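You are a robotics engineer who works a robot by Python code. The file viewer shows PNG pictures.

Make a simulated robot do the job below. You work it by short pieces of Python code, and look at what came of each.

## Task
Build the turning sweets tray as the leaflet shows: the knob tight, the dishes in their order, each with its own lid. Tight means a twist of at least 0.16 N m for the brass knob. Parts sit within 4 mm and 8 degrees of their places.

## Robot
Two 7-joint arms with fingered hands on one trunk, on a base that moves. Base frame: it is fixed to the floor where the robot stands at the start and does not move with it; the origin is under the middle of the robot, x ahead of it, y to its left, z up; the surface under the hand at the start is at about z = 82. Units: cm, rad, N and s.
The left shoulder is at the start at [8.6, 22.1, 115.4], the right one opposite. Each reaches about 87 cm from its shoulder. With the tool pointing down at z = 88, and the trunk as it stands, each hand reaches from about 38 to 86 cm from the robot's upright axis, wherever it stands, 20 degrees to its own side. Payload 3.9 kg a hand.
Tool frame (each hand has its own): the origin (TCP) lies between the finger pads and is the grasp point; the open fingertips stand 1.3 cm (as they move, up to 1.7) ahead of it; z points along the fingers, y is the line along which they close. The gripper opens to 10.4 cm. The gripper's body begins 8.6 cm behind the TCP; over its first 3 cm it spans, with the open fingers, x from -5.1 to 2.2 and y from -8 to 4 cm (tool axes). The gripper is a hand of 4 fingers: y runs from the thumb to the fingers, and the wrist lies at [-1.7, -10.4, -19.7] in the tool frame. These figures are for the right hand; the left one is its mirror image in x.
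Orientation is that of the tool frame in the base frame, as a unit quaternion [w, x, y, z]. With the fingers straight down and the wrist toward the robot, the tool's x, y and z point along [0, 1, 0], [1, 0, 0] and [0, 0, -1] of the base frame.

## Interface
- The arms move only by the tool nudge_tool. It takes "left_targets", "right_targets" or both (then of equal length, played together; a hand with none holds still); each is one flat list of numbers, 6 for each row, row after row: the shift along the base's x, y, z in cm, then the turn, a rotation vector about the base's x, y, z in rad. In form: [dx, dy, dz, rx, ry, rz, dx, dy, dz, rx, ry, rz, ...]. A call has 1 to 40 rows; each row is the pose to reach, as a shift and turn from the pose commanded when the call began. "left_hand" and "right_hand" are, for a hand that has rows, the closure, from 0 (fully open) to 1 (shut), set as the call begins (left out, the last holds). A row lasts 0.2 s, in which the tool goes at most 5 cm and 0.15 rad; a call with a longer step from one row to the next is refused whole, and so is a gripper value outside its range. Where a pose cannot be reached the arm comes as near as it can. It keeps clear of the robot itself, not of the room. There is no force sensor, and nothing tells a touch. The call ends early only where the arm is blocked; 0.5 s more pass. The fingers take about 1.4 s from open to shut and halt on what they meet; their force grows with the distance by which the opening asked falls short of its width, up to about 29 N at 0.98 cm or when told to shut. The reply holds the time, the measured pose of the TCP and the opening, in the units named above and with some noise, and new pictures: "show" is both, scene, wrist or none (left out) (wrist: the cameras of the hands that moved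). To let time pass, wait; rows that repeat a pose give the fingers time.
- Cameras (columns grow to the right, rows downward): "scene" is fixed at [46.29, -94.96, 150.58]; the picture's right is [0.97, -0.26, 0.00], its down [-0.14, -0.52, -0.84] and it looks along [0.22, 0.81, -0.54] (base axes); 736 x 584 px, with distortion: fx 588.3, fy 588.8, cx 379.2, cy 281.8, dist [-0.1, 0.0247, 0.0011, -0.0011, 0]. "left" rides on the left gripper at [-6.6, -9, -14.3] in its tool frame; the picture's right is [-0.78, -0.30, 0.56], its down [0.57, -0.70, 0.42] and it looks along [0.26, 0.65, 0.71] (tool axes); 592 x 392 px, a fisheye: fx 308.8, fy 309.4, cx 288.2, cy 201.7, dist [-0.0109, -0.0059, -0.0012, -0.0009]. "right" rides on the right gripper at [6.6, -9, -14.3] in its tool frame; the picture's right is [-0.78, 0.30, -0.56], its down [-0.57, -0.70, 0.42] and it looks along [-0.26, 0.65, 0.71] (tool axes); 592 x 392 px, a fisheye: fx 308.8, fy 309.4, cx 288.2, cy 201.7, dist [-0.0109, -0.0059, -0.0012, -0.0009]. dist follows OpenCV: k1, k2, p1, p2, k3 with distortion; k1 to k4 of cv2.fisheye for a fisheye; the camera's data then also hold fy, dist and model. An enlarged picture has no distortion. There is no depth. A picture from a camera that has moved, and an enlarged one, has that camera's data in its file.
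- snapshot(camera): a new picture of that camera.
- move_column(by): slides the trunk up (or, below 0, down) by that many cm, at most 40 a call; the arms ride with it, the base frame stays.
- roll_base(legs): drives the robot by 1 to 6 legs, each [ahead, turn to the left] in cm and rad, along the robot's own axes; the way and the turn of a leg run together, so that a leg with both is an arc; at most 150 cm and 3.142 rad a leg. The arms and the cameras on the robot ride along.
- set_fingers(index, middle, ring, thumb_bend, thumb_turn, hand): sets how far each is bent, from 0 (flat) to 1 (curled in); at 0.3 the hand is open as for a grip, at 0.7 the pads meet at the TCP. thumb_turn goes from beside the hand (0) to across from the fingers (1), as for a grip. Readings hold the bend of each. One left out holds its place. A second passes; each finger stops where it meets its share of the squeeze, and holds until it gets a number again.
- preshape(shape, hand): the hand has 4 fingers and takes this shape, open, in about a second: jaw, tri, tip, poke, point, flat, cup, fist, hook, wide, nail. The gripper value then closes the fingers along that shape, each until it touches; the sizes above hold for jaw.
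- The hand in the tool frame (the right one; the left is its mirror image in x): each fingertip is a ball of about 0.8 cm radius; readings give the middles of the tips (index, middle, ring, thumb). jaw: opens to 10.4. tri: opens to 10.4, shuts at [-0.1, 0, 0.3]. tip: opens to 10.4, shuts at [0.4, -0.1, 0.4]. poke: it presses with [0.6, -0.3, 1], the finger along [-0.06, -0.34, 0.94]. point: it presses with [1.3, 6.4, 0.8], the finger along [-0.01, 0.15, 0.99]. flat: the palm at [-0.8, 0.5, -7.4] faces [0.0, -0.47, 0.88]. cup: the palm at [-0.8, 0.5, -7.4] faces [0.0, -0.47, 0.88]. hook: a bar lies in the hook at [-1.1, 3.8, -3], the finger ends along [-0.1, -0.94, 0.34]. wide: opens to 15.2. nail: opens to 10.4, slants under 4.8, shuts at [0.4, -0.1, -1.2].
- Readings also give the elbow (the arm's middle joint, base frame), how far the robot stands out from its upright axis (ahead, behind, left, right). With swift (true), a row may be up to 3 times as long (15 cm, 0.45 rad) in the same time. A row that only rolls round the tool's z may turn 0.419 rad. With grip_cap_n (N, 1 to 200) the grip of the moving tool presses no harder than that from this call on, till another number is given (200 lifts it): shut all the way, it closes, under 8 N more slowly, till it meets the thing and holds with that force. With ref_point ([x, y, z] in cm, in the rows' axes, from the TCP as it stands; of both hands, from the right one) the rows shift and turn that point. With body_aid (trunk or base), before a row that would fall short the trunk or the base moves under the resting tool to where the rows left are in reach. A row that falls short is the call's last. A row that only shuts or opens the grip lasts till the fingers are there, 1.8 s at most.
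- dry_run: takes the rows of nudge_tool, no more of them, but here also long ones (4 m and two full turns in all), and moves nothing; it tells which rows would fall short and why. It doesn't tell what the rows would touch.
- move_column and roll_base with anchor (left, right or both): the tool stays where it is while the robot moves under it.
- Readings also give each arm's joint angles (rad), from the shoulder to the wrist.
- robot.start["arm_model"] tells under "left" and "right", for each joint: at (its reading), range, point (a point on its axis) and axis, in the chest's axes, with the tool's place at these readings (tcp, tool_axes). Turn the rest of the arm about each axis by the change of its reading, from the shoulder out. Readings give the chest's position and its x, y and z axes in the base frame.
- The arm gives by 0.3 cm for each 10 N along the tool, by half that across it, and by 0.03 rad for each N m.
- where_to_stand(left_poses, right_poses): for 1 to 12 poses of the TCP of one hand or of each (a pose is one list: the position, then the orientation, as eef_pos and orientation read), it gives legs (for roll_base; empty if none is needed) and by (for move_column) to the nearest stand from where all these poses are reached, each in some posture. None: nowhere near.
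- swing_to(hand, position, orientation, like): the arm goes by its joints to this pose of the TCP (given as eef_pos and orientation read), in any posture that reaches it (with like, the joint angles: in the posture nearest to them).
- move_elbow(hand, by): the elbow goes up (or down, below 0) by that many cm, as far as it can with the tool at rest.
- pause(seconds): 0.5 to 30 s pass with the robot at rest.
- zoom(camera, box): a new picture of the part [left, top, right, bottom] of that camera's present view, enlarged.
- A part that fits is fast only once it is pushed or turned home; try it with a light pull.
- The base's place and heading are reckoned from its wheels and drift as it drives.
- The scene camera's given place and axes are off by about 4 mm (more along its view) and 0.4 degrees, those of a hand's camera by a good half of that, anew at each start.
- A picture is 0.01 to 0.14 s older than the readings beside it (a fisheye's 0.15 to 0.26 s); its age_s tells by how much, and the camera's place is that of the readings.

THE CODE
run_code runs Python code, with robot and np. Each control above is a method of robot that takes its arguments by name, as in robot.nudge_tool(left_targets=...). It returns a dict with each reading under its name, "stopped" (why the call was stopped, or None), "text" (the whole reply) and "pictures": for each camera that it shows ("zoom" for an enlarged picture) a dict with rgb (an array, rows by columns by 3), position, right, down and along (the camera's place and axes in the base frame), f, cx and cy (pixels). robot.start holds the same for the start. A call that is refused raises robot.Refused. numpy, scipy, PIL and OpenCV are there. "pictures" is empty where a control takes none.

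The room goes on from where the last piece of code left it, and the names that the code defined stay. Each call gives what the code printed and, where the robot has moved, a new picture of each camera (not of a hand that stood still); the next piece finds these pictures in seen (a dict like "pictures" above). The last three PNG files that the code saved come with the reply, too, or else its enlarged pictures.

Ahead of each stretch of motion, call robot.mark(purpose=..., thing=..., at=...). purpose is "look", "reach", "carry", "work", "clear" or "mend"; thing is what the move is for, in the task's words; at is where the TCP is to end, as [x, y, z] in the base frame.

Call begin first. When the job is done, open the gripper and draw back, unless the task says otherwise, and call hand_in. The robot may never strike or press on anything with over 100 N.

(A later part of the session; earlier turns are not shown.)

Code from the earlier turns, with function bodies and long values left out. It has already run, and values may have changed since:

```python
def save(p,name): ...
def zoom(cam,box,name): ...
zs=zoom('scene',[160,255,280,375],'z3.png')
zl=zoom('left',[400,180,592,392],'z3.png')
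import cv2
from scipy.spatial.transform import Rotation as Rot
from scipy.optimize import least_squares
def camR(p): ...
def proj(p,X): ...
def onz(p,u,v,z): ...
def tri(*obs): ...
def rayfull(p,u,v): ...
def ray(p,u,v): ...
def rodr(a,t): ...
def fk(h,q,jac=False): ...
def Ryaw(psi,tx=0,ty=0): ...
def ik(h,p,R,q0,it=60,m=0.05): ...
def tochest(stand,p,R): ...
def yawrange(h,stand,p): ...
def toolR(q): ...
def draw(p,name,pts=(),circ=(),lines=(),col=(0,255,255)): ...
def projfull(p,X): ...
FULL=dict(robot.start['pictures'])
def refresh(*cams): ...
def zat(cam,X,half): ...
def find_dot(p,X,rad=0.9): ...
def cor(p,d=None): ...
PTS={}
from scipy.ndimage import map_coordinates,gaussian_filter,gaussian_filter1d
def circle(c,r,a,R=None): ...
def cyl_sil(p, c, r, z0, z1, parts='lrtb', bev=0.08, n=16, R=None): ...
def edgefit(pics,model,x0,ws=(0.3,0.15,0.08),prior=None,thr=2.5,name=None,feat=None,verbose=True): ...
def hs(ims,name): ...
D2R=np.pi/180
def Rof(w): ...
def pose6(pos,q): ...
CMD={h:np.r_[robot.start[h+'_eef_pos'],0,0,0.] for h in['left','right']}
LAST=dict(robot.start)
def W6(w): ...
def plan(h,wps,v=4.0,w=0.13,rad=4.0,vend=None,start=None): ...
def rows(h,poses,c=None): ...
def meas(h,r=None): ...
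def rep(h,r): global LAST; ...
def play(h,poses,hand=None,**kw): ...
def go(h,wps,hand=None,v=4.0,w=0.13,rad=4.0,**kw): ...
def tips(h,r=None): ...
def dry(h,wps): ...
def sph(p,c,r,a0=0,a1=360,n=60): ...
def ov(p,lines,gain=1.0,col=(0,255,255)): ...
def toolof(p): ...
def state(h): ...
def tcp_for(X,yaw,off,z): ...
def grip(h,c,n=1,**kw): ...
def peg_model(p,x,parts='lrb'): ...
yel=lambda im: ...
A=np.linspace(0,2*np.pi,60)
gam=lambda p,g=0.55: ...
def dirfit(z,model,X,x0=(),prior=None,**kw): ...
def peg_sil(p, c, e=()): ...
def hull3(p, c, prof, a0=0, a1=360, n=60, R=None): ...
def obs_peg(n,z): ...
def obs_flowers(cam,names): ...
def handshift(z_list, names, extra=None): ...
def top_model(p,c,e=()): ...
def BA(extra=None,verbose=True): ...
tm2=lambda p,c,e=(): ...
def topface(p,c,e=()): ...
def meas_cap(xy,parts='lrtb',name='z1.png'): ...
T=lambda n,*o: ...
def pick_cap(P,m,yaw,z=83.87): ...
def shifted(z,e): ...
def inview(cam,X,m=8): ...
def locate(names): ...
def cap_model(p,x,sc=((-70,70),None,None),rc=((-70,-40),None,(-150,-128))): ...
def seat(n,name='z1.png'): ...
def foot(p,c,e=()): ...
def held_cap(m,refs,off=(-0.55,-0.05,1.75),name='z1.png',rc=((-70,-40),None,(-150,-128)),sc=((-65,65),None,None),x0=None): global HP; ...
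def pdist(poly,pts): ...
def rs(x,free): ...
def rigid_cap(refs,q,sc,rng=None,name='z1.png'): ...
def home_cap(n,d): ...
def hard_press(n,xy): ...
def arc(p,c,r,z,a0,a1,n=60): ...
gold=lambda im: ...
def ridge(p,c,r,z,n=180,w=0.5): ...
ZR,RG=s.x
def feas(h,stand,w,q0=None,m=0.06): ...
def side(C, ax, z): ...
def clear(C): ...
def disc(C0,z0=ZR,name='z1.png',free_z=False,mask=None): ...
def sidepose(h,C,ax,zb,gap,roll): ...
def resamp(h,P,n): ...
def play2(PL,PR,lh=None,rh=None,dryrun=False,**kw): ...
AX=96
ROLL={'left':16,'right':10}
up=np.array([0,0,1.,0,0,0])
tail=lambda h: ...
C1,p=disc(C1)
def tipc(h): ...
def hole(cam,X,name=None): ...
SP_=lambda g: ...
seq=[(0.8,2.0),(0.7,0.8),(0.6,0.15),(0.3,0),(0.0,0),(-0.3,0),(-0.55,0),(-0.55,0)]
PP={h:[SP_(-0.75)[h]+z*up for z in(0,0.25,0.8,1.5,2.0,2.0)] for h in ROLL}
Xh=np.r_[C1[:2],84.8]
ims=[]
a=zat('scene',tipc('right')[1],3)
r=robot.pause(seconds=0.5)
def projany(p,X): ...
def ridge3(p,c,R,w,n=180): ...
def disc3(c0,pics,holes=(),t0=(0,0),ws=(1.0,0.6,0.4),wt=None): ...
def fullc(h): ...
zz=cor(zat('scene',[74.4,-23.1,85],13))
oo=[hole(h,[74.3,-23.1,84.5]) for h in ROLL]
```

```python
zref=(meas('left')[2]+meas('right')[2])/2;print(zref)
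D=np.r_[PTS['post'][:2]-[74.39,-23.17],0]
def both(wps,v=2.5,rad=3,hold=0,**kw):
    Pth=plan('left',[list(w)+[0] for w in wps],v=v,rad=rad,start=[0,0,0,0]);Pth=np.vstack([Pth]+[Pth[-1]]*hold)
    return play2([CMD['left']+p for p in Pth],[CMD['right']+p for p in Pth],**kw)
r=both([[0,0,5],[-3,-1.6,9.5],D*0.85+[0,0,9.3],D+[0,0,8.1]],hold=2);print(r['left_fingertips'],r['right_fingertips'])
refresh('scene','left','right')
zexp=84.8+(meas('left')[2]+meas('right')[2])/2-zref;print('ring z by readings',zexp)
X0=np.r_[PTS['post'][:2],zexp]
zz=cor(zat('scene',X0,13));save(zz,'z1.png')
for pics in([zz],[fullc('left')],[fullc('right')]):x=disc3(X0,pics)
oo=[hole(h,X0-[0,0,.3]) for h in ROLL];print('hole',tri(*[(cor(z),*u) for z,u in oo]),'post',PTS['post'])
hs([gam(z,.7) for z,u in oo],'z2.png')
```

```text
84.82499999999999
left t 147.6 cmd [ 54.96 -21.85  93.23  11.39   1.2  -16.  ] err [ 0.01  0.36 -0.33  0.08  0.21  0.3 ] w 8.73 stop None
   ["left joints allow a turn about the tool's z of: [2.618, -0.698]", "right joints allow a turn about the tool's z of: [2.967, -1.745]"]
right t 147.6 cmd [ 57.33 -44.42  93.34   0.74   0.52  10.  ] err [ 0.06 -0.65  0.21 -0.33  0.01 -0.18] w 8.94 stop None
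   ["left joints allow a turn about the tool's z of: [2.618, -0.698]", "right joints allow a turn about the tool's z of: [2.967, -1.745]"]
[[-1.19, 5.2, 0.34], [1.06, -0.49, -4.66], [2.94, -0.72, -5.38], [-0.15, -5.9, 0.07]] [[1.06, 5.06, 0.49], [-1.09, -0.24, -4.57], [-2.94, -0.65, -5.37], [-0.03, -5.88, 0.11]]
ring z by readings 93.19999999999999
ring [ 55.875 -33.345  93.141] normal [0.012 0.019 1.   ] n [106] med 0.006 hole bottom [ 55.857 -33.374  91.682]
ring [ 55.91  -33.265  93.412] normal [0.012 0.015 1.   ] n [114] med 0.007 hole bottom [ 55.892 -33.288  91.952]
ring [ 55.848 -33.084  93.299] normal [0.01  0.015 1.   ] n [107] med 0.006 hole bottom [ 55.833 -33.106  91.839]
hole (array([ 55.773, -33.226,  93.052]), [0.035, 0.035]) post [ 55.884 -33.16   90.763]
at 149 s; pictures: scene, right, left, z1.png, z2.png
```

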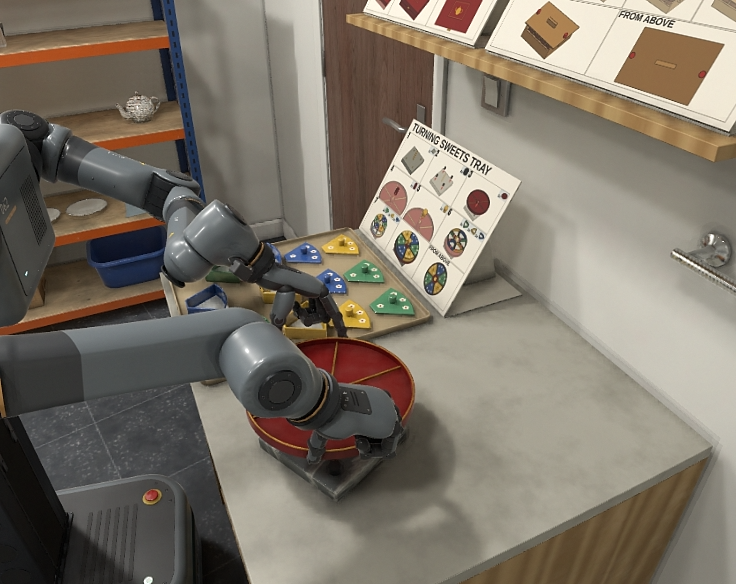

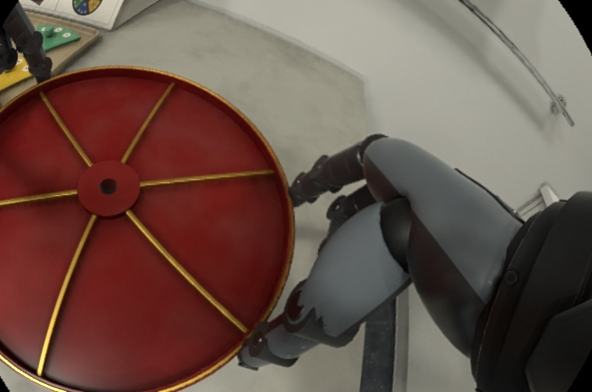

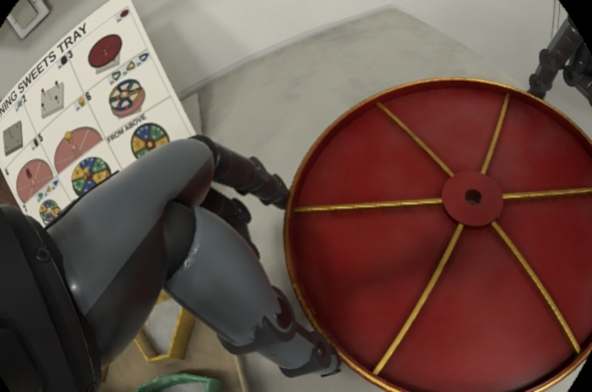

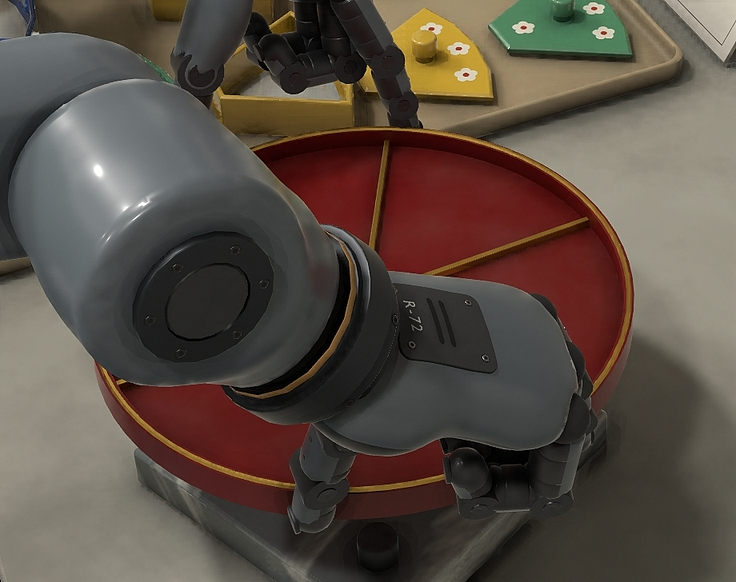

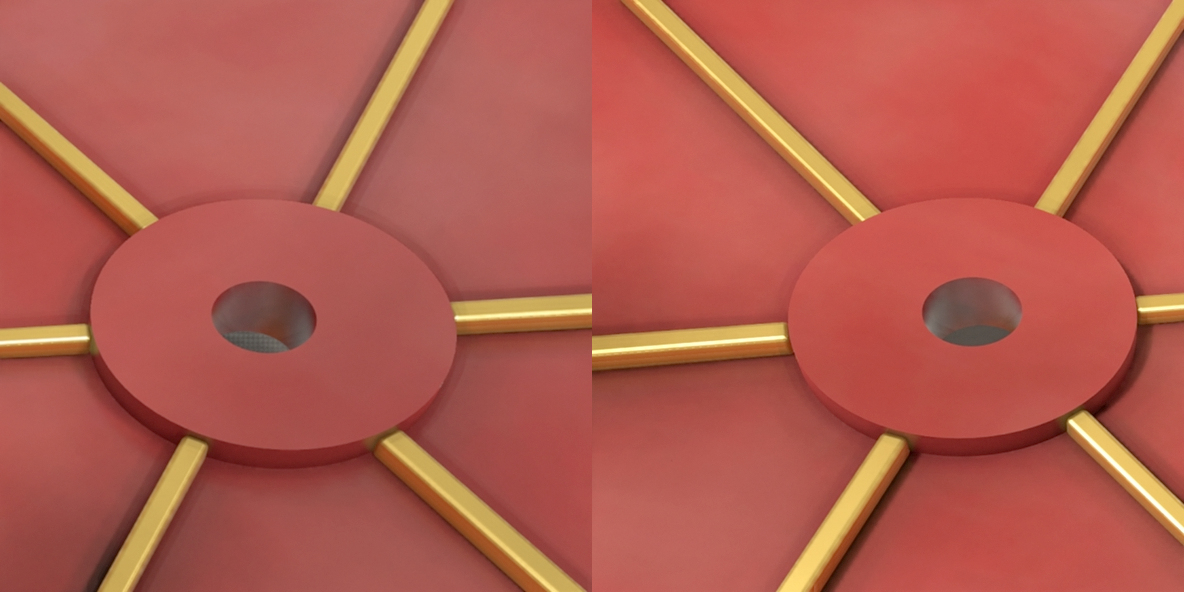

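```python
def bstep(ds,**kw):return play2([CMD['left']+np.r_[d,0,0,0] for d in ds],[CMD['right']+np.r_[d,0,0,0] for d in ds],**kw)
r=bstep([[0.01,0.12,-0.25],[0.01,0.18,-0.6],[0.01,0.18,-0.95],[0.01,0.18,-1.25],[0.01,0.18,-1.25]])
refresh('scene','left','right')
X0=np.r_[PTS['post'][:2],91.9]
zz=cor(zat('scene',X0,13));x=disc3(X0,[zz])
oo=[hole(h,X0-[0,0,.3]) for h in ROLL];hs([gam(z,.7) for z,u in oo],'z2.png')
```

```text
left t 152.4 cmd [ 54.97 -21.67  91.98  11.39   1.2  -16.  ] err [ 0.21  0.58 -0.25  0.08  0.21  0.3 ] w 8.82 stop None
   ["left joints allow a turn about the tool's z of: [2.618, -0.698]", "right joints allow a turn about the tool's z of: [2.967, -1.745]"]
right t 152.4 cmd [ 57.34 -44.24  92.09   0.74   0.52  10.  ] err [ 0.06 -0.64 -0.05 -0.17  0.08 -0.1 ] w 8.84 stop None
   ["left joints allow a turn about the tool's z of: [2.618, -0.698]", "right joints allow a turn about the tool's z of: [2.967, -1.745]"]
ring [ 55.931 -33.071  91.724] normal [0.017 0.017 1.   ] n [115] med 0.006 hole bottom [ 55.906 -33.096  90.265]
at 153 s; pictures: scene, right, left, z2.png
```

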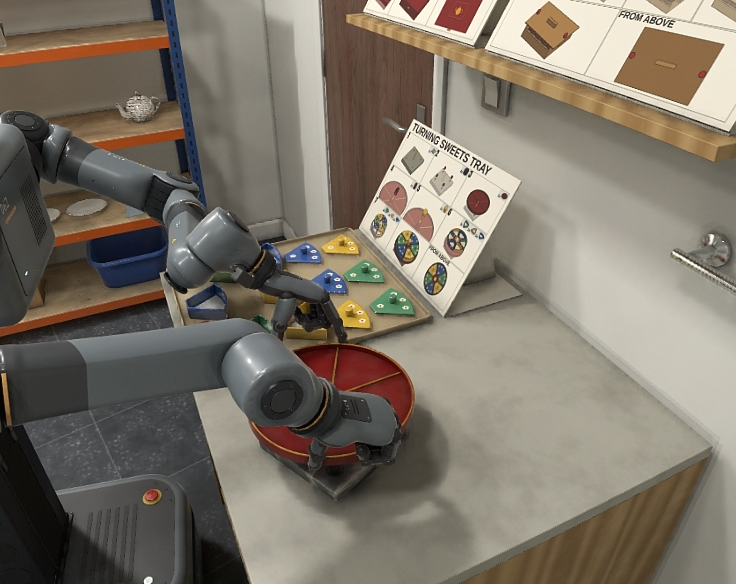

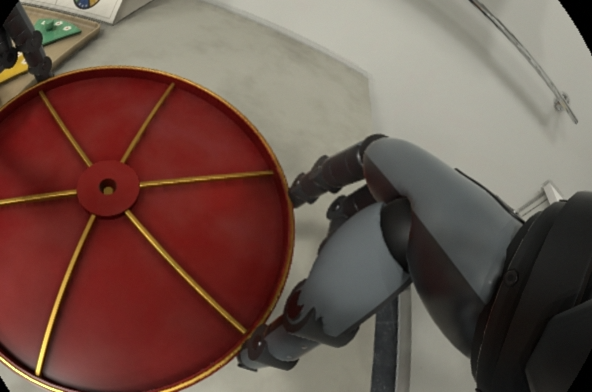

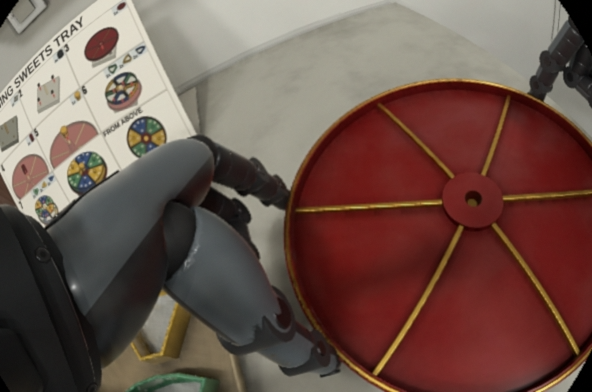

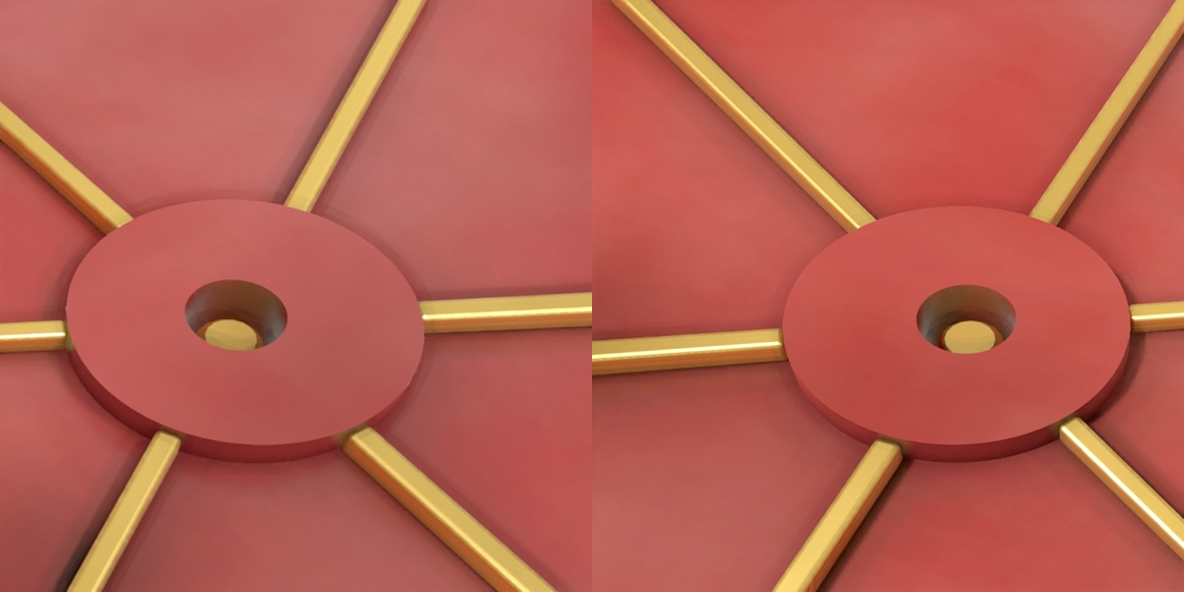

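```python
r=bstep([[-0.02,-0.04,-z] for z in(0.3,0.7,1.2,1.8,2.5)])
el,er=meas('left')-CMD['left'],meas('right')-CMD['right']
if el[2]+er[2]<0.5:
    r=bstep([[0,0,-z] for z in(0.8,1.6,2.2,2.6,2.8,2.85,2.85)])
refresh('scene','left','right')
X0=np.r_[PTS['post'][:2],86.55]
zz=cor(zat('scene',X0,13));x=disc3(X0,[zz]);save(zz,'z1.png')
hs([gam(zat(h,X0+[0,0,1.5],4),.7) for h in ROLL],'z2.png')
```

```text
left t 156.8 cmd [ 54.95 -21.71  89.48  11.39   1.2  -16.  ] err [ 0.13  0.46 -0.15 -0.33  0.14  0.46] w 8.88 stop None
   ["left joints allow a turn about the tool's z of: [1.396, -0.698]", "right joints allow a turn about the tool's z of: [3.142, -1.745]"]
right t 156.8 cmd [ 57.32 -44.28  89.59   0.74   0.52  10.  ] err [-0.09 -0.54 -0.02 -0.66 -0.04 -0.26] w 8.86 stop None
   ["left joints allow a turn about the tool's z of: [1.396, -0.698]", "right joints allow a turn about the tool's z of: [3.142, -1.745]"]
left t 158.8 cmd [ 54.95 -21.71  86.63  11.39   1.2  -16.  ] err [ 0.18  0.47  0.01 -0.24 -0.32  0.24] w 8.73 stop None
   ["left joints allow a turn about the tool's z of: [1.396, -0.698]", "right joints allow a turn about the tool's z of: [2.967, -1.745]"]
right t 158.8 cmd [ 57.32 -44.28  86.74   0.74   0.52  10.  ] err [-0.06 -0.4   0.05 -0.49 -0.46 -0.18] w 8.85 stop None
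   ["left joints allow a turn about the tool's z of: [1.396, -0.698]", "right joints allow a turn about the tool's z of: [2.967, -1.745]"]
ring [ 55.931 -33.051  86.604] normal [ 0. -0.  1.] n [110] med 0.005 hole bottom [ 55.931 -33.05   85.144]
at 160 s; pictures: scene, right, left, z1.png, z2.png
```

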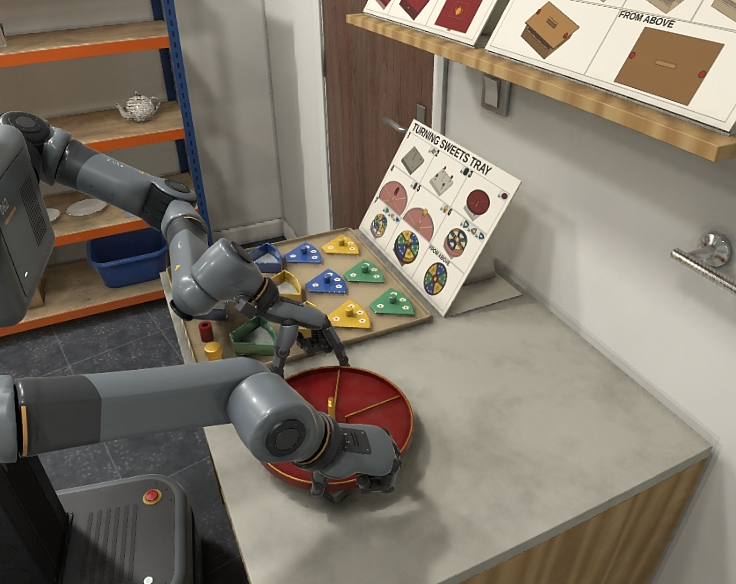

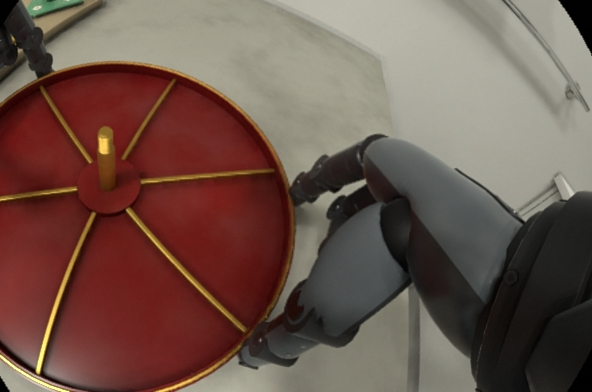

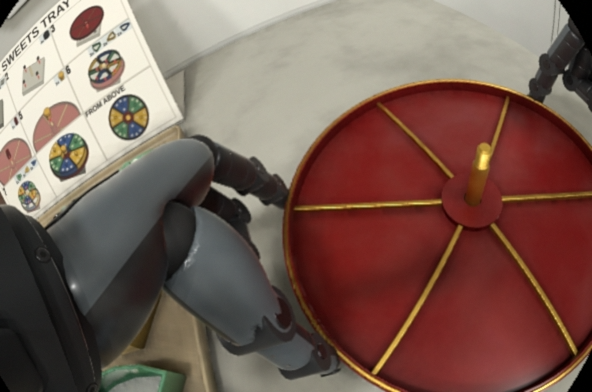

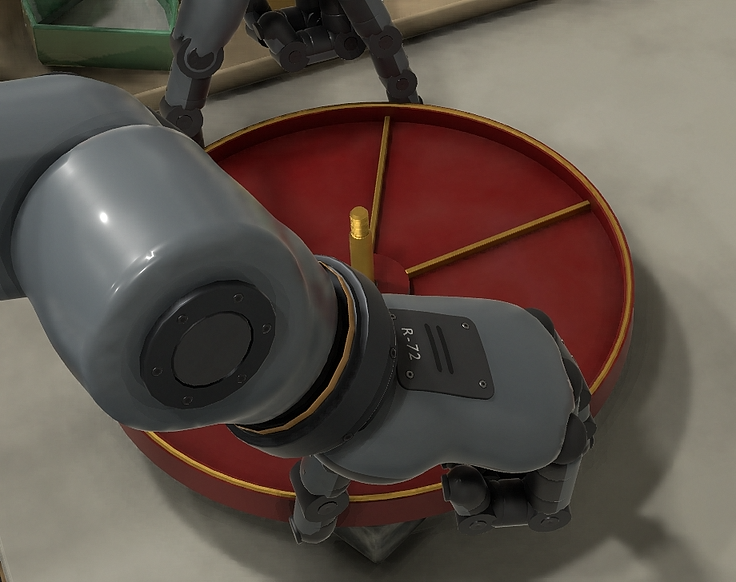

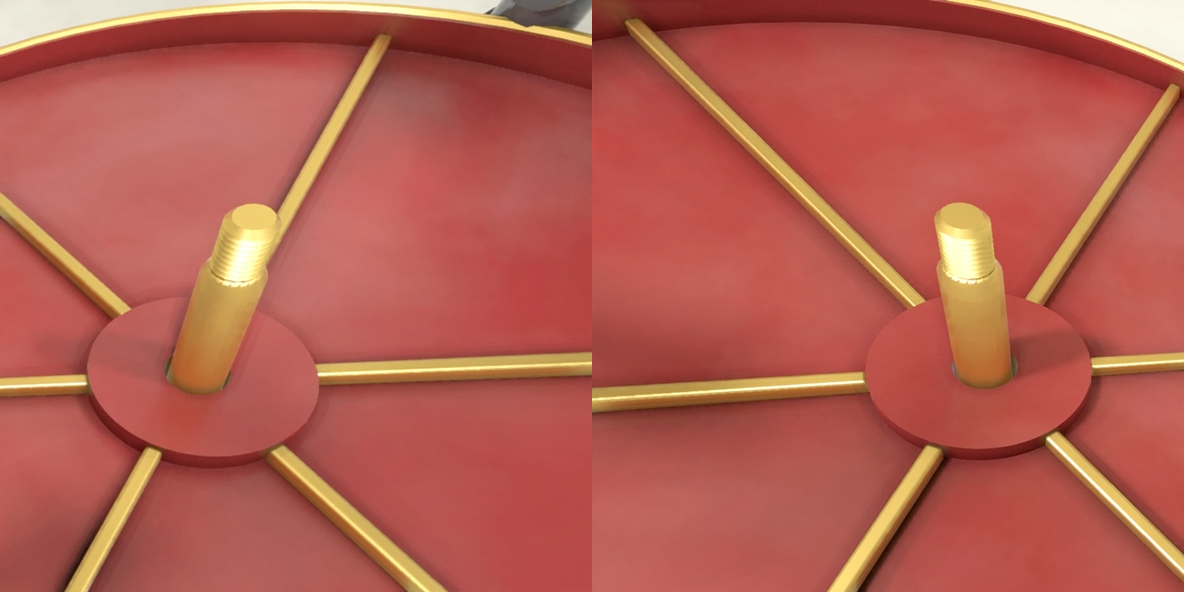

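```python
s1=zat('scene',[37.8,-2,84],3);s2=zat('scene',[39,-8.8,84],3)
X=tri((cor(zs),297,338),(cor(zl),432,230))[0];print(X)
SL=edgefit([cor(s1),cor(zl)],lambda p,x:cyl_sil(p,x[:2],x[2],x[3],x[4],'lrtb' if p['cam']=='scene' else 't',bev=0.02)+[circle([x[0],x[1],x[4]],x[5],A)],[X[0],X[1],1.2,82.1,X[2],0.58],name='z1.png')
X=tri((cor(zs),337,443),(cor(zl),523,173))[0];print(X)
kprof=[(0,1.15),(1.7,1.15),(1.75,1.5),(1.9,1.62),(2.9,1.62),(3.1,1.45)]
hs([ov(gam(cor(s2),.8),[circle([X[0],X[1],82.1+z],r,A) for z,r in kprof]),gam(s2,.8)],'z2.png')
```

```text
[37.755 -2.147 85.335]
fit [37.788 -2.136  1.203 82.093 85.325  0.577] n [156, 92] med 0.007
[39.006 -8.97  85.162]
at 162 s; pictures: z1.png, z2.png
```

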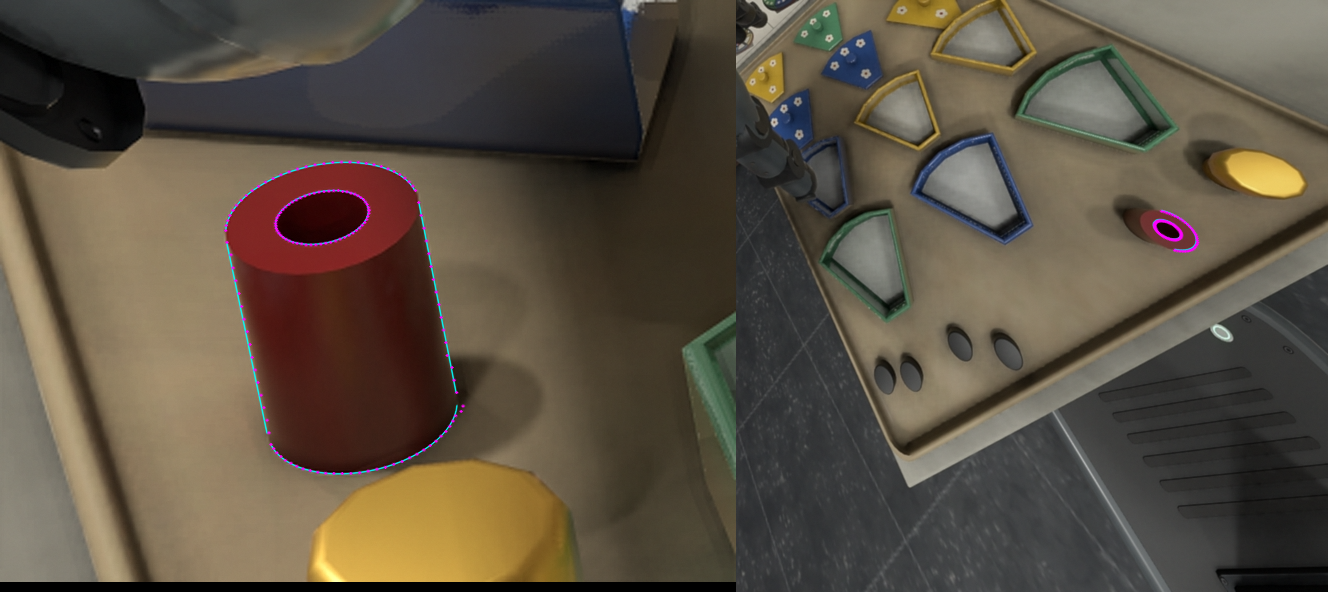

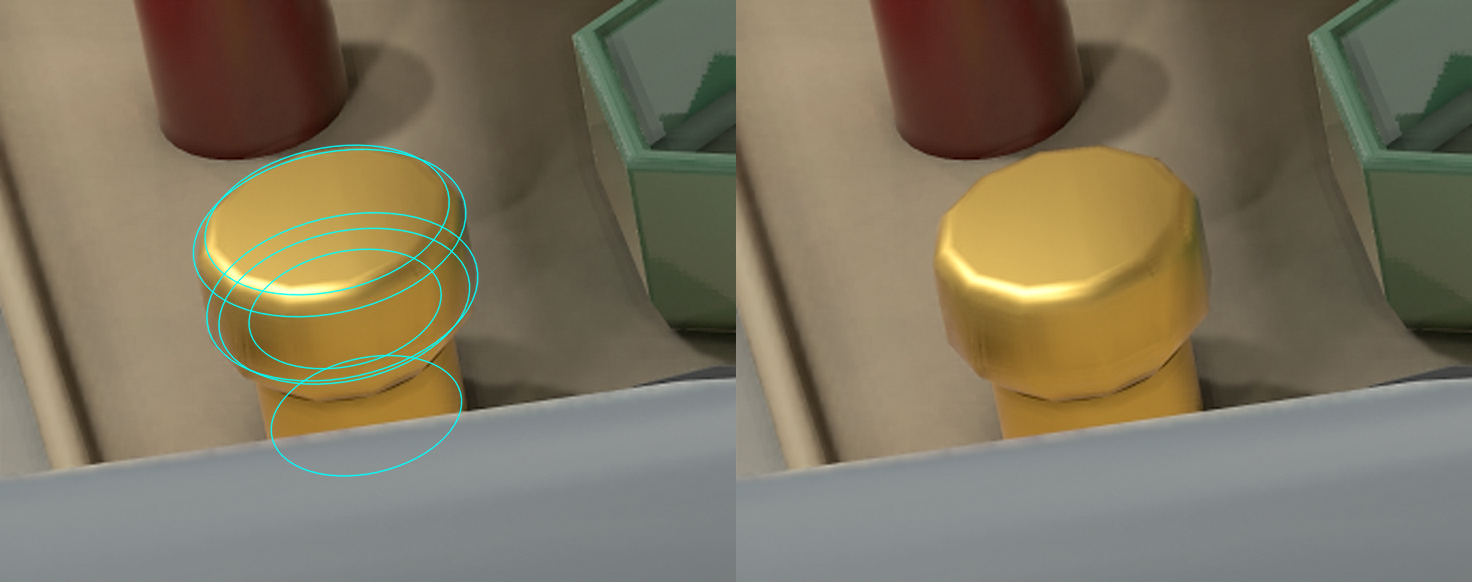

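```python
uL=np.array([np.cos(AX*D2R),np.sin(AX*D2R),0,0,0,0])
LPARK=[62,40,104,-55,0,0]
def paths(yaw):
    g=tcp_for(SL[:2],yaw,(-0.25,0.05),89.5)
    sL=CMD['left']+2.0*uL;sR=CMD['right']-2.0*uL
    PL=plan('left',[sL+5*up+1*uL,[58,0,102,-10,0,-5],LPARK],start=sL,rad=5)
    PR=plan('right',[sR+6*up,[55,-30,98,20,0,3],[46,-10,95,yaw-15],g],start=sR,v=3.2,rad=5)
    n=max(len(PL),len(PR));pad=lambda P:np.vstack([P]+[P[-1]]*(n+1-len(P)))
    return np.vstack([[CMD['left']+k*uL for k in(0.4,1.0,2.0)],pad(PL)]),np.vstack([[CMD['right']-k*uL for k in(0.4,1.0,2.0)],pad(PR)]),g
for yaw in(45,70,95):
    PL,PR,g=paths(yaw);print(yaw,len(PL));play2(list(PL)+[PL[-1]],list(PR)+[g[:2]+[85,yaw]],dryrun=True)
```

```text
45 24
every row is in reach
left fingertips at the last pose, as now bent (base frame): [[63.9, 35.2, 103.5], [62.6, 41.0, 108.6], [64.0, 42.4, 109.4], [58.6, 44.8, 103.9]]
right fingertips at the last pose, as now bent (base frame): [[40.4, 2.3, 84.5], [38.1, -3.0, 89.6], [39.2, -4.7, 90.4], [33.4, -6.1, 84.9]]
70 24
every row is in reach
left fingertips at the last pose, as now bent (base frame): [[63.9, 35.2, 103.5], [62.6, 41.0, 108.6], [64.0, 42.4, 109.4], [58.6, 44.8, 103.9]]
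right fingertips at the last pose, as now bent (base frame): [[38.2, 3.0, 84.5], [38.4, -2.8, 89.6], [40.1, -3.8, 90.4], [35.5, -7.6, 84.9]]
95 25
every row is in reach
left fingertips at the last pose, as now bent (base frame): [[63.9, 35.2, 103.5], [62.6, 41.0, 108.6], [64.0, 42.4, 109.4], [58.6, 44.8, 103.9]]
right fingertips at the last pose, as now bent (base frame): [[36.0, 2.7, 84.5], [38.6, -2.5, 89.6], [40.6, -2.7, 90.4], [38.0, -8.0, 84.9]]
at 164 s; pictures: scene
```

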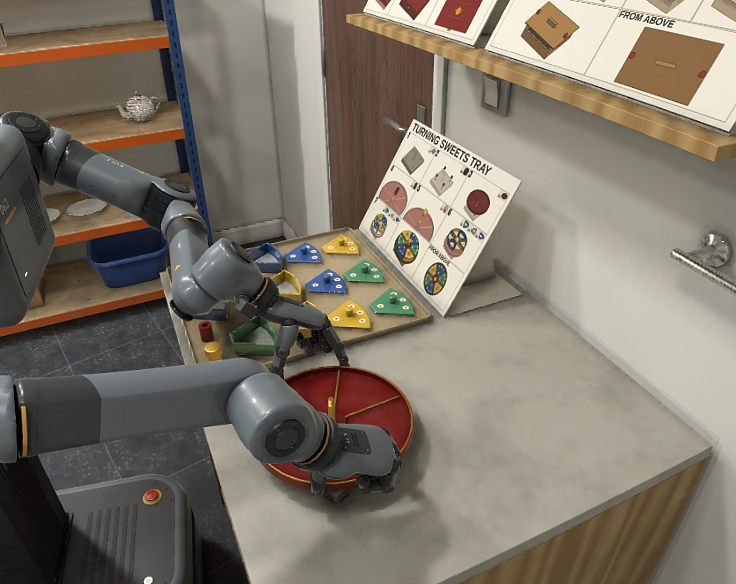

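```python
PL,PR,g=paths(45)
robot.mark(purpose='clear',thing='red turntable',at=(CMD['right'][:3]+[0,-2,0]).round(1).tolist())
play2(PL[:3],PR[:3])
robot.mark(purpose='reach',thing='red sleeve',at=[g[0],g[1],85.2])
play2(PL[3:],PR[3:])
r=robot.preshape(shape='tri',hand='right');rep('right',r)
refresh('scene','left','right');m=state('right')
z=zat('right',[SL[0],SL[1],84],3)
u,y=dirfit(z,lambda p,c,e:cyl_sil(p,c[:2],1.2,c[2]-3.23,c[2],'lrt',bev=0.02)+[circle(c,0.577,A)],[SL[0],SL[1],SL[4]],ws=(0.4,0.2,0.08),name='z1.png');P=onz(cor(z),*u,SL[4]);print(P)
X0=np.r_[PTS['post'][:2],86.55];zz=cor(zat('scene',X0,13));x=disc3(X0,[zz]);save(zz,'z2.png')
```

```text
left t 165.5 cmd [ 54.74 -19.72  86.63  11.39   1.2  -16.  ] err [ 0.01  0.11 -0.05  0.01 -0.   -0.14] w 9.19 stop None
   ["left joints allow a turn about the tool's z of: [1.396, -0.873]", "right joints allow a turn about the tool's z of: [2.967, -1.571]"]
right t 165.5 cmd [ 57.53 -46.26  86.74   0.74   0.52  10.  ] err [-0.11 -0.07  0.02 -0.01  0.06  0.06] w 9.03 stop None
   ["left joints allow a turn about the tool's z of: [1.396, -0.873]", "right joints allow a turn about the tool's z of: [2.967, -1.571]"]
left t 170.1 cmd [ 62.  40. 104. -55.   0.   0.] err [-0.1   0.15 -0.23  0.17 -0.14  0.07] w 10.34 stop None
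   ["left joints allow a turn about the tool's z of: [0.698, -3.665]", "right joints allow a turn about the tool's z of: [1.047, -4.189]"]
right t 170.1 cmd [37.58 -1.99 89.5  45.    0.    0.  ] err [-0.18  0.06  0.26 -0.03 -0.11  0.04] w 10.4 stop None
   ["left joints allow a turn about the tool's z of: [0.698, -3.665]", "right joints allow a turn about the tool's z of: [1.047, -4.189]"]
right t 171.0 cmd [37.58 -1.99 89.5  45.    0.    0.  ] err [-0.15  0.08  0.27 -0.03 -0.11  0.04] w 10.06 stop None
err [-0.26  0.11  0.34 -0.13  0.02  0.22]
fit [-0.257 -0.083] n [124] med 0.011
[38.047 -2.288 85.325]
ring [ 55.945 -33.08   86.655] normal [ 0.001 -0.001  1.   ] n [178] med 0.004 hole bottom [ 55.943 -33.079  85.195]
at 171 s; pictures: scene, right, left, z1.png, z2.png
```

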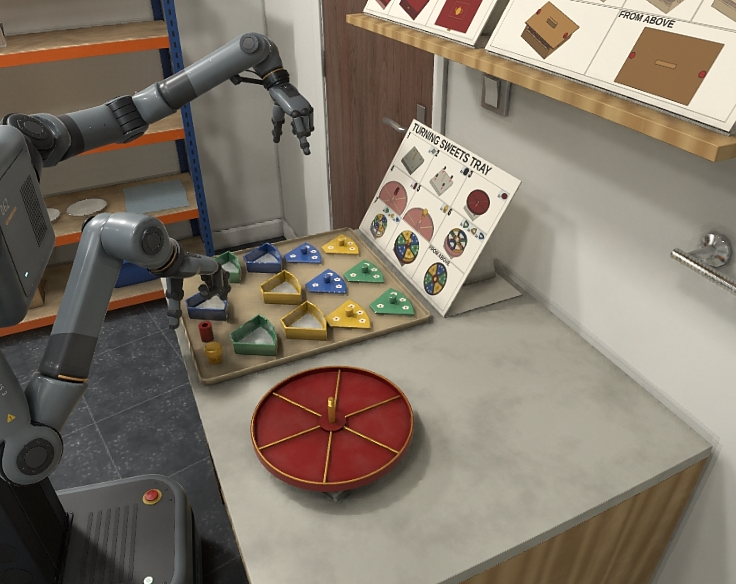

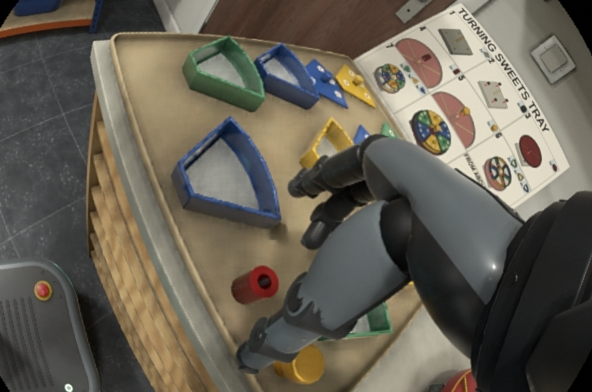

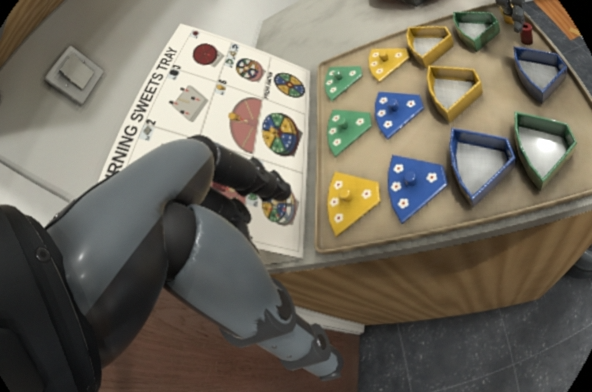

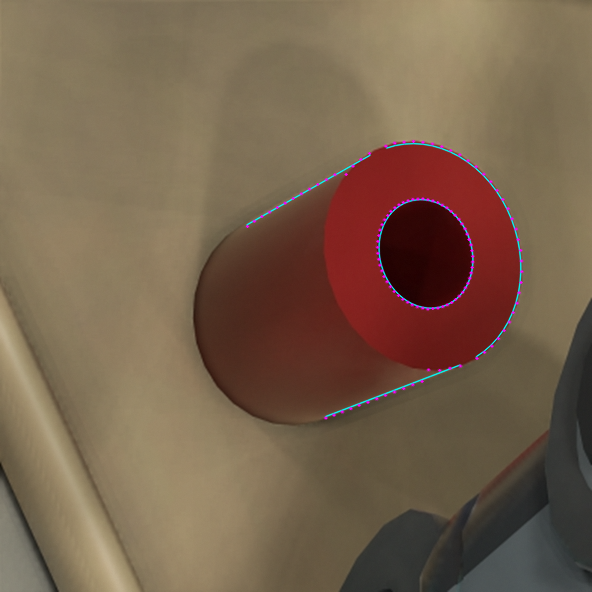

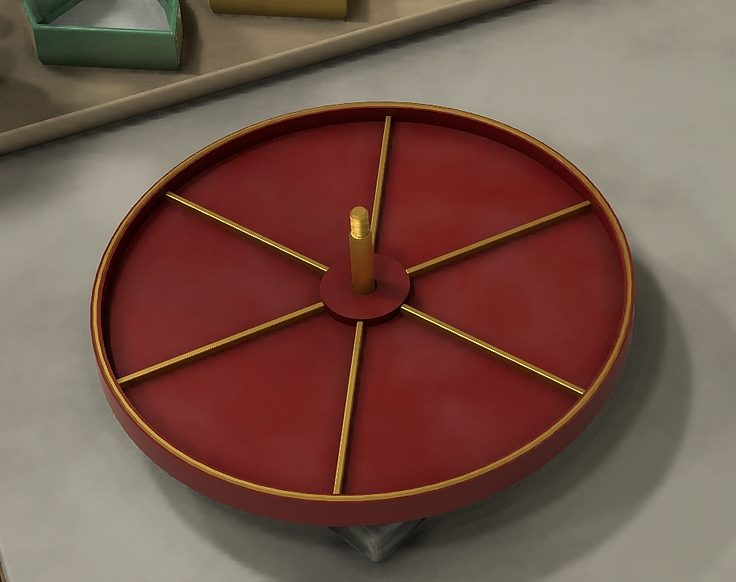

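```python
print(LAST['right_elbow'],LAST['right_joint angles'])
g=CMD['right']+[0.4,-0.33,0,0,0,0];g[2]=85.0
play('right',[[g[0],g[1],z,45] for z in(89.2,88.5,87.6,86.6,85.7,85.15,85.0)],hand=0.67,grip_cap_n=10)
r=play('right',[CMD['right']]*2,hand=1.0,grip_cap_n=10);print(r['right_fingertips'],r['right_elbow'])
robot.mark(purpose='carry',thing='red sleeve onto the post',at=[55.8,-32.8,89.0])
c=CMD['right'].copy()
gS=tcp_for(PTS['post'],5,(-0.25,0.1),94.9)
W=[c+[0,0,7,0,0,0],[48,-12,98,30],[gS[0],gS[1]+2,98,5],gS];dry('right',W)
P_=plan('right',W,rad=4);r=play('right',np.vstack([P_,P_[-1],P_[-1]]));print(r['right_fingertips'],r['right_elbow'])
refresh('scene','right');m=state('right')
a=zat('scene',m[:3]-[0,0,2.3],3.5);b=zat('right',m[:3]-[0,0,2.3],3.5);hs([gam(a,.7),gam(b,.7)],'z1.png')
```

```text
[10.6, -26.6, 86.06] [0.047, 0.216, -0.707, 2.512, 0.194, -1.742, 0.106]
right t 172.9 cmd [37.98 -2.32 85.   45.    0.    0.  ] err [-0.02 -0.07 -0.06 -0.03 -0.11  0.04] w 3.35 stop None
   ["right joints allow a turn about the tool's z of: [1.222, -4.189]"]
right t 174.4 cmd [37.98 -2.32 85.   45.    0.    0.  ] err [-0.01 -0.08 -0.05 -0.03 -0.11  0.04] w 1.6 stop None
   ["right joints allow a turn about the tool's z of: [1.222, -4.189]"]
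[[0.81, 1.65, 0.42], [-1.14, 0.83, 0.5], [-3.04, -0.64, -5.36], [0.01, -2.19, 0.34]] [7.41, -27.79, 86.37]
[np.float64(55.76242089668498), np.float64(-32.92010783606664), 94.9, 5] every row is in reach
right t 177.8 cmd [ 55.76 -32.92  94.9    5.     0.     0.  ] err [ 0.12 -0.04 -0.02 -0.06 -0.08 -0.08] w 1.35 stop None
   ["right joints allow a turn about the tool's z of: [1.92, -3.491]"]
[[0.79, 1.48, 0.37], [-1.05, 0.87, 0.42], [-2.95, -0.51, -6.39], [-0.07, -1.94, 0.29]] [19.1, -34.13, 91.13]
err [ 0.03 -0.09  0.1   0.   -0.22 -0.07]
at 178 s; pictures: scene, right, z1.png
```

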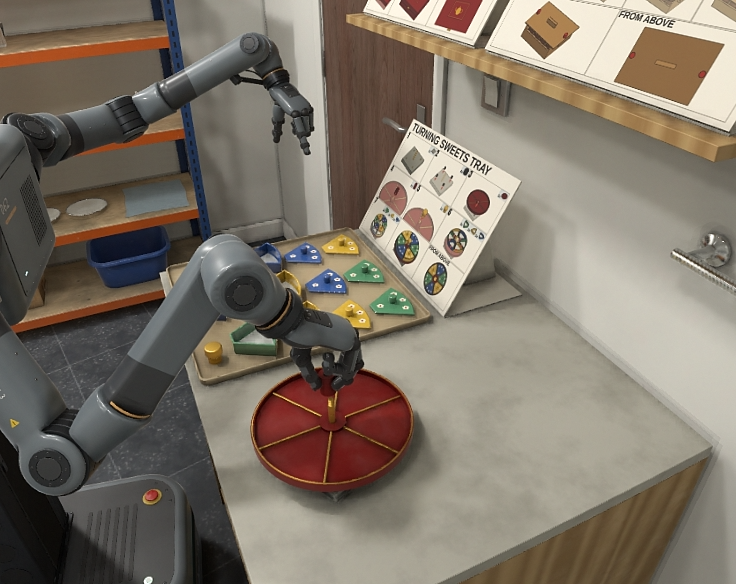

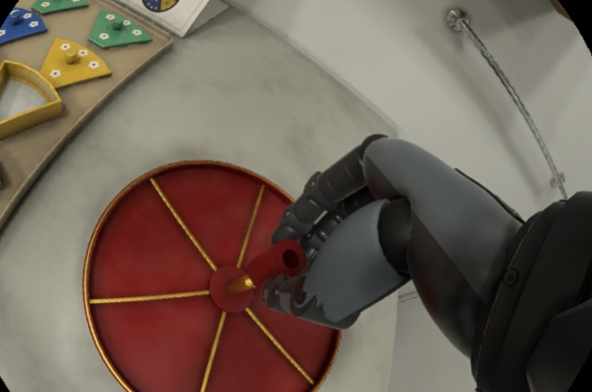

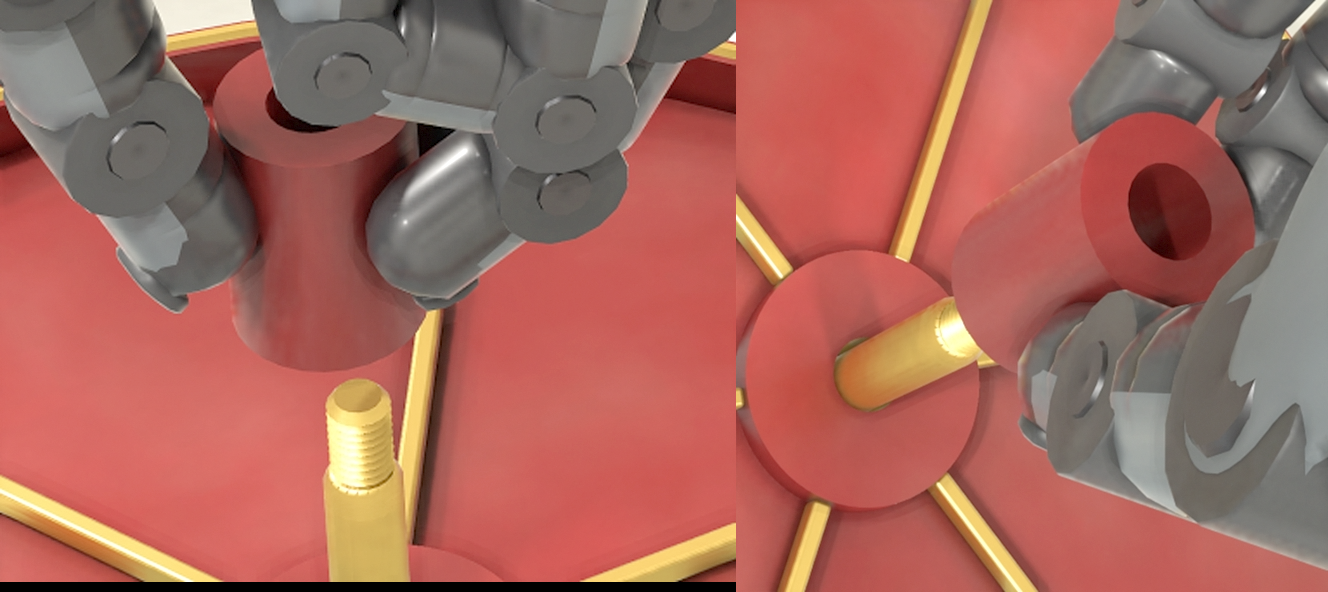

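```python
def shaft(p,c,e=()):
    # the post seen from its top middle c: thread, shoulder and the shaft's sides
    return cyl_sil(p,c[:2],0.49,c[2]-3.6,c[2]-1.4,'lr',bev=0,n=20)
zp=zat('scene',PTS['post'],1.8);u,y=dirfit(zp,lambda p,c,e:top_model(p,c)+shaft(p,c),PTS['post'],ws=(0.25,0.12,0.05),feat=lambda im:im[...,1:2],thr=2,name='z2.png')
PO=onz(cor(zp),*u,PTS['post'][2]);print('post',PO,PO-PTS['post'])
X0=np.r_[PO[:2],86.6];xs=disc3(X0,[cor(zat('scene',X0,13))]);xr=disc3(X0,[fullc('right')],ws=(0.8,0.5,0.4))
zh=zat('right',np.r_[PO[:2],86.8],2.5)
uh,y=dirfit(zh,lambda p,c,e:cyl_sil(p,c[:2],0.49,c[2]-4.2,c[2]-1.6,'lr',bev=0,n=20)+[arc(p,c,0.49,c[2]-1.22,-60,60,20)],PO,ws=(0.25,0.12,0.05),feat=lambda im:im[...,1:2],thr=2,name='z3.png')
print(onz(cor(zh),*uh,PO[2])-PO)
```

```text
fit [-0.002  0.001] n [99] med 0.004
post [ 55.886 -33.159  90.763] [0.002 0.001 0.   ]
ring [ 55.946 -33.1    86.669] normal [ 0.001 -0.002  1.   ] n [156] med 0.006 hole bottom [ 55.944 -33.097  85.209]
ring [ 55.939 -33.016  86.851] normal [ 0.005 -0.005  1.   ] n [99] med 0.005 hole bottom [ 55.932 -33.008  85.391]
fit [-0.021  0.109] n [59] med 0.017
[0.113 0.036 0.   ]
at 178 s; pictures: z2.png, z3.png
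```

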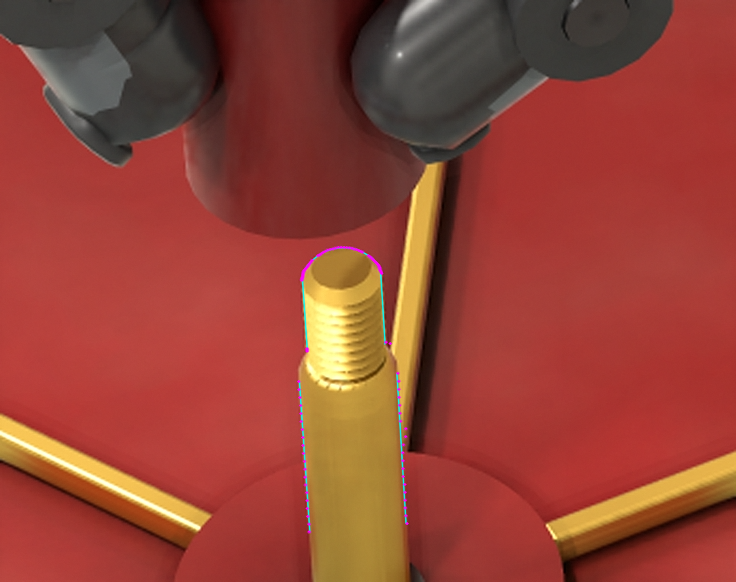

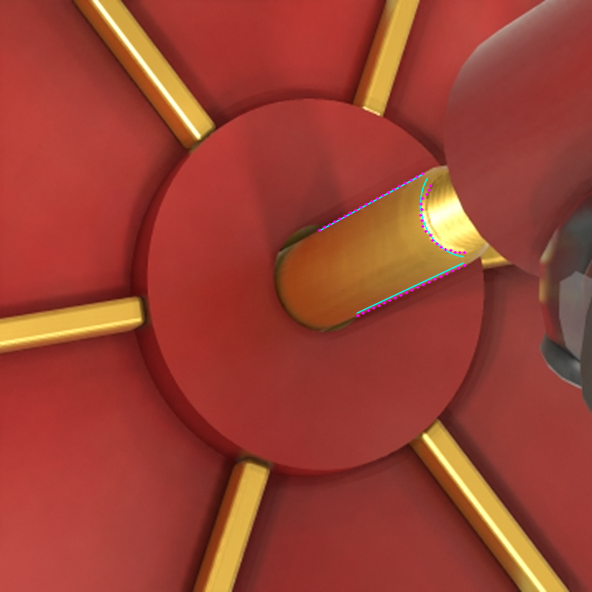

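```python
RING=xs.copy()
def ring_e(h='right',ring=None):
    ring=RING if ring is None else ring
    p=fullc(h);U=ridge3(p,ring[:3],np.eye(3),0.55);D=np.array([ray(p,*u)[1] for u in U]);o=np.array(p['position'])
    def rs(e):
        D2=Rot.from_rotvec(e[3:]).apply(D);o2=o+e[:3];P=o2+D2*((ring[2]-o2[2])/D2[:,2])[:,None]
        return np.r_[(np.linalg.norm(P[:,:2]-ring[:2],axis=1)-RG)/0.03,e[:3]/0.15,e[3:]/0.002]
    s=least_squares(rs,np.zeros(6),loss='soft_l1');print('ring e',s.x.round(4),len(U),np.median(abs(s.fun[:-6])*0.03).round(3));return s.x
e=ring_e()
def rev(p,x,z,r,a0,a1):
    c=np.array(x[:3]);R=Rot.from_rotvec([x[3],x[4],0]).as_matrix();v=np.array(p['position'])-c;a=np.arctan2(v[1],v[0])
    return circle([0,0,z],r,a+np.linspace(a0,a1,max(8,int((a1-a0)/4)))*D2R)@R.T+c
def sl_model(p,x):
    if p['cam']=='scene':return [rev(p,x,0,1.2,-75,65),rev(p,x,3.23,1.2,-80,50),rev(p,x,3.23,0.577,-100,30)]
    return [rev(p,x,0,1.2,-80,25),rev(p,x,3.23,1.2,-150,40),rev(p,x,3.23,0.577,0,360)]
pa_,pb_=gam(cor(a),.7),gam(shifted(b,e),.7)
Xt=tri((pa_,316,103),(pb_,434,211));print(Xt)
x=edgefit([pa_,pb_],sl_model,[*(Xt[0]-[0,0,3.23]),0,0],ws=(0.25,0.12,0.06),thr=1.5,name='z1.png');print(PTS['post']-x[:3],'axis',Rot.from_rotvec([x[3],x[4],0]).as_matrix()[:,2]);XS=x
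```

```text
ring e [-0.069 -0.059 -0.201 -0.002 -0.003 -0.   ] 98 0.005
(array([ 55.643, -32.869,  95.317]), [0.019, 0.019])
fit [ 55.645 -32.899  92.134  -0.016  -0.015] n [99, 162] med 0.005
[ 0.239 -0.261 -1.37 ] axis [-0.015  0.016  1.   ]
at 178 s; pictures: z1.png
```

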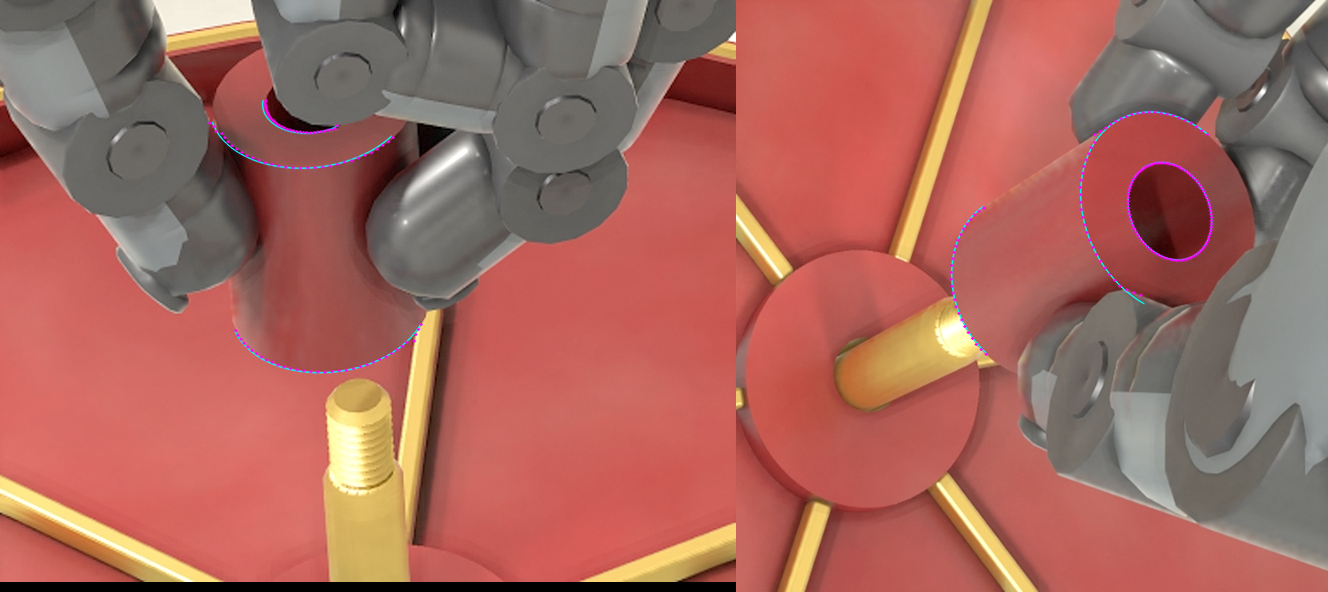

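```python
c=CMD['right']+[0.24,-0.26,0,0,0,0]
play('right',[c-z*up for z in(0.3,0.8,1.2,1.55,1.9,1.9)])
refresh('scene','right');m=state('right');e=ring_e()
a=zat('scene',m[:3]-[0,0,2.3],3.5);b=zat('right',m[:3]-[0,0,2.3],3.5);pa_,pb_=gam(cor(a),.7),gam(shifted(b,e),.7)
x=edgefit([pa_,pb_],sl_model,XS+[0.24,-0.26,-1.9,0,0],ws=(0.25,0.12,0.06),thr=1.5,name='z1.png');print(PTS['post']-x[:3],'axis',Rot.from_rotvec([x[3],x[4],0]).as_matrix()[:,2])
```

```text
right t 179.4 cmd [ 56.   -33.18  93.     5.     0.     0.  ] err [ 0.05 -0.11  0.   -0.06 -0.08 -0.08] w 1.36 stop None
   ["right joints allow a turn about the tool's z of: [1.92, -3.491]"]
err [ 0.03 -0.    0.07  0.04 -0.13 -0.03]
ring e [-0.122 -0.002 -0.284 -0.003 -0.005 -0.   ] 97 0.006
fit [ 55.842 -33.022  90.192  -0.019  -0.015] n [81, 161] med 0.004
[ 0.041 -0.139  0.571] axis [-0.015  0.019  1.   ]
at 179 s; pictures: scene, right, z1.png
```

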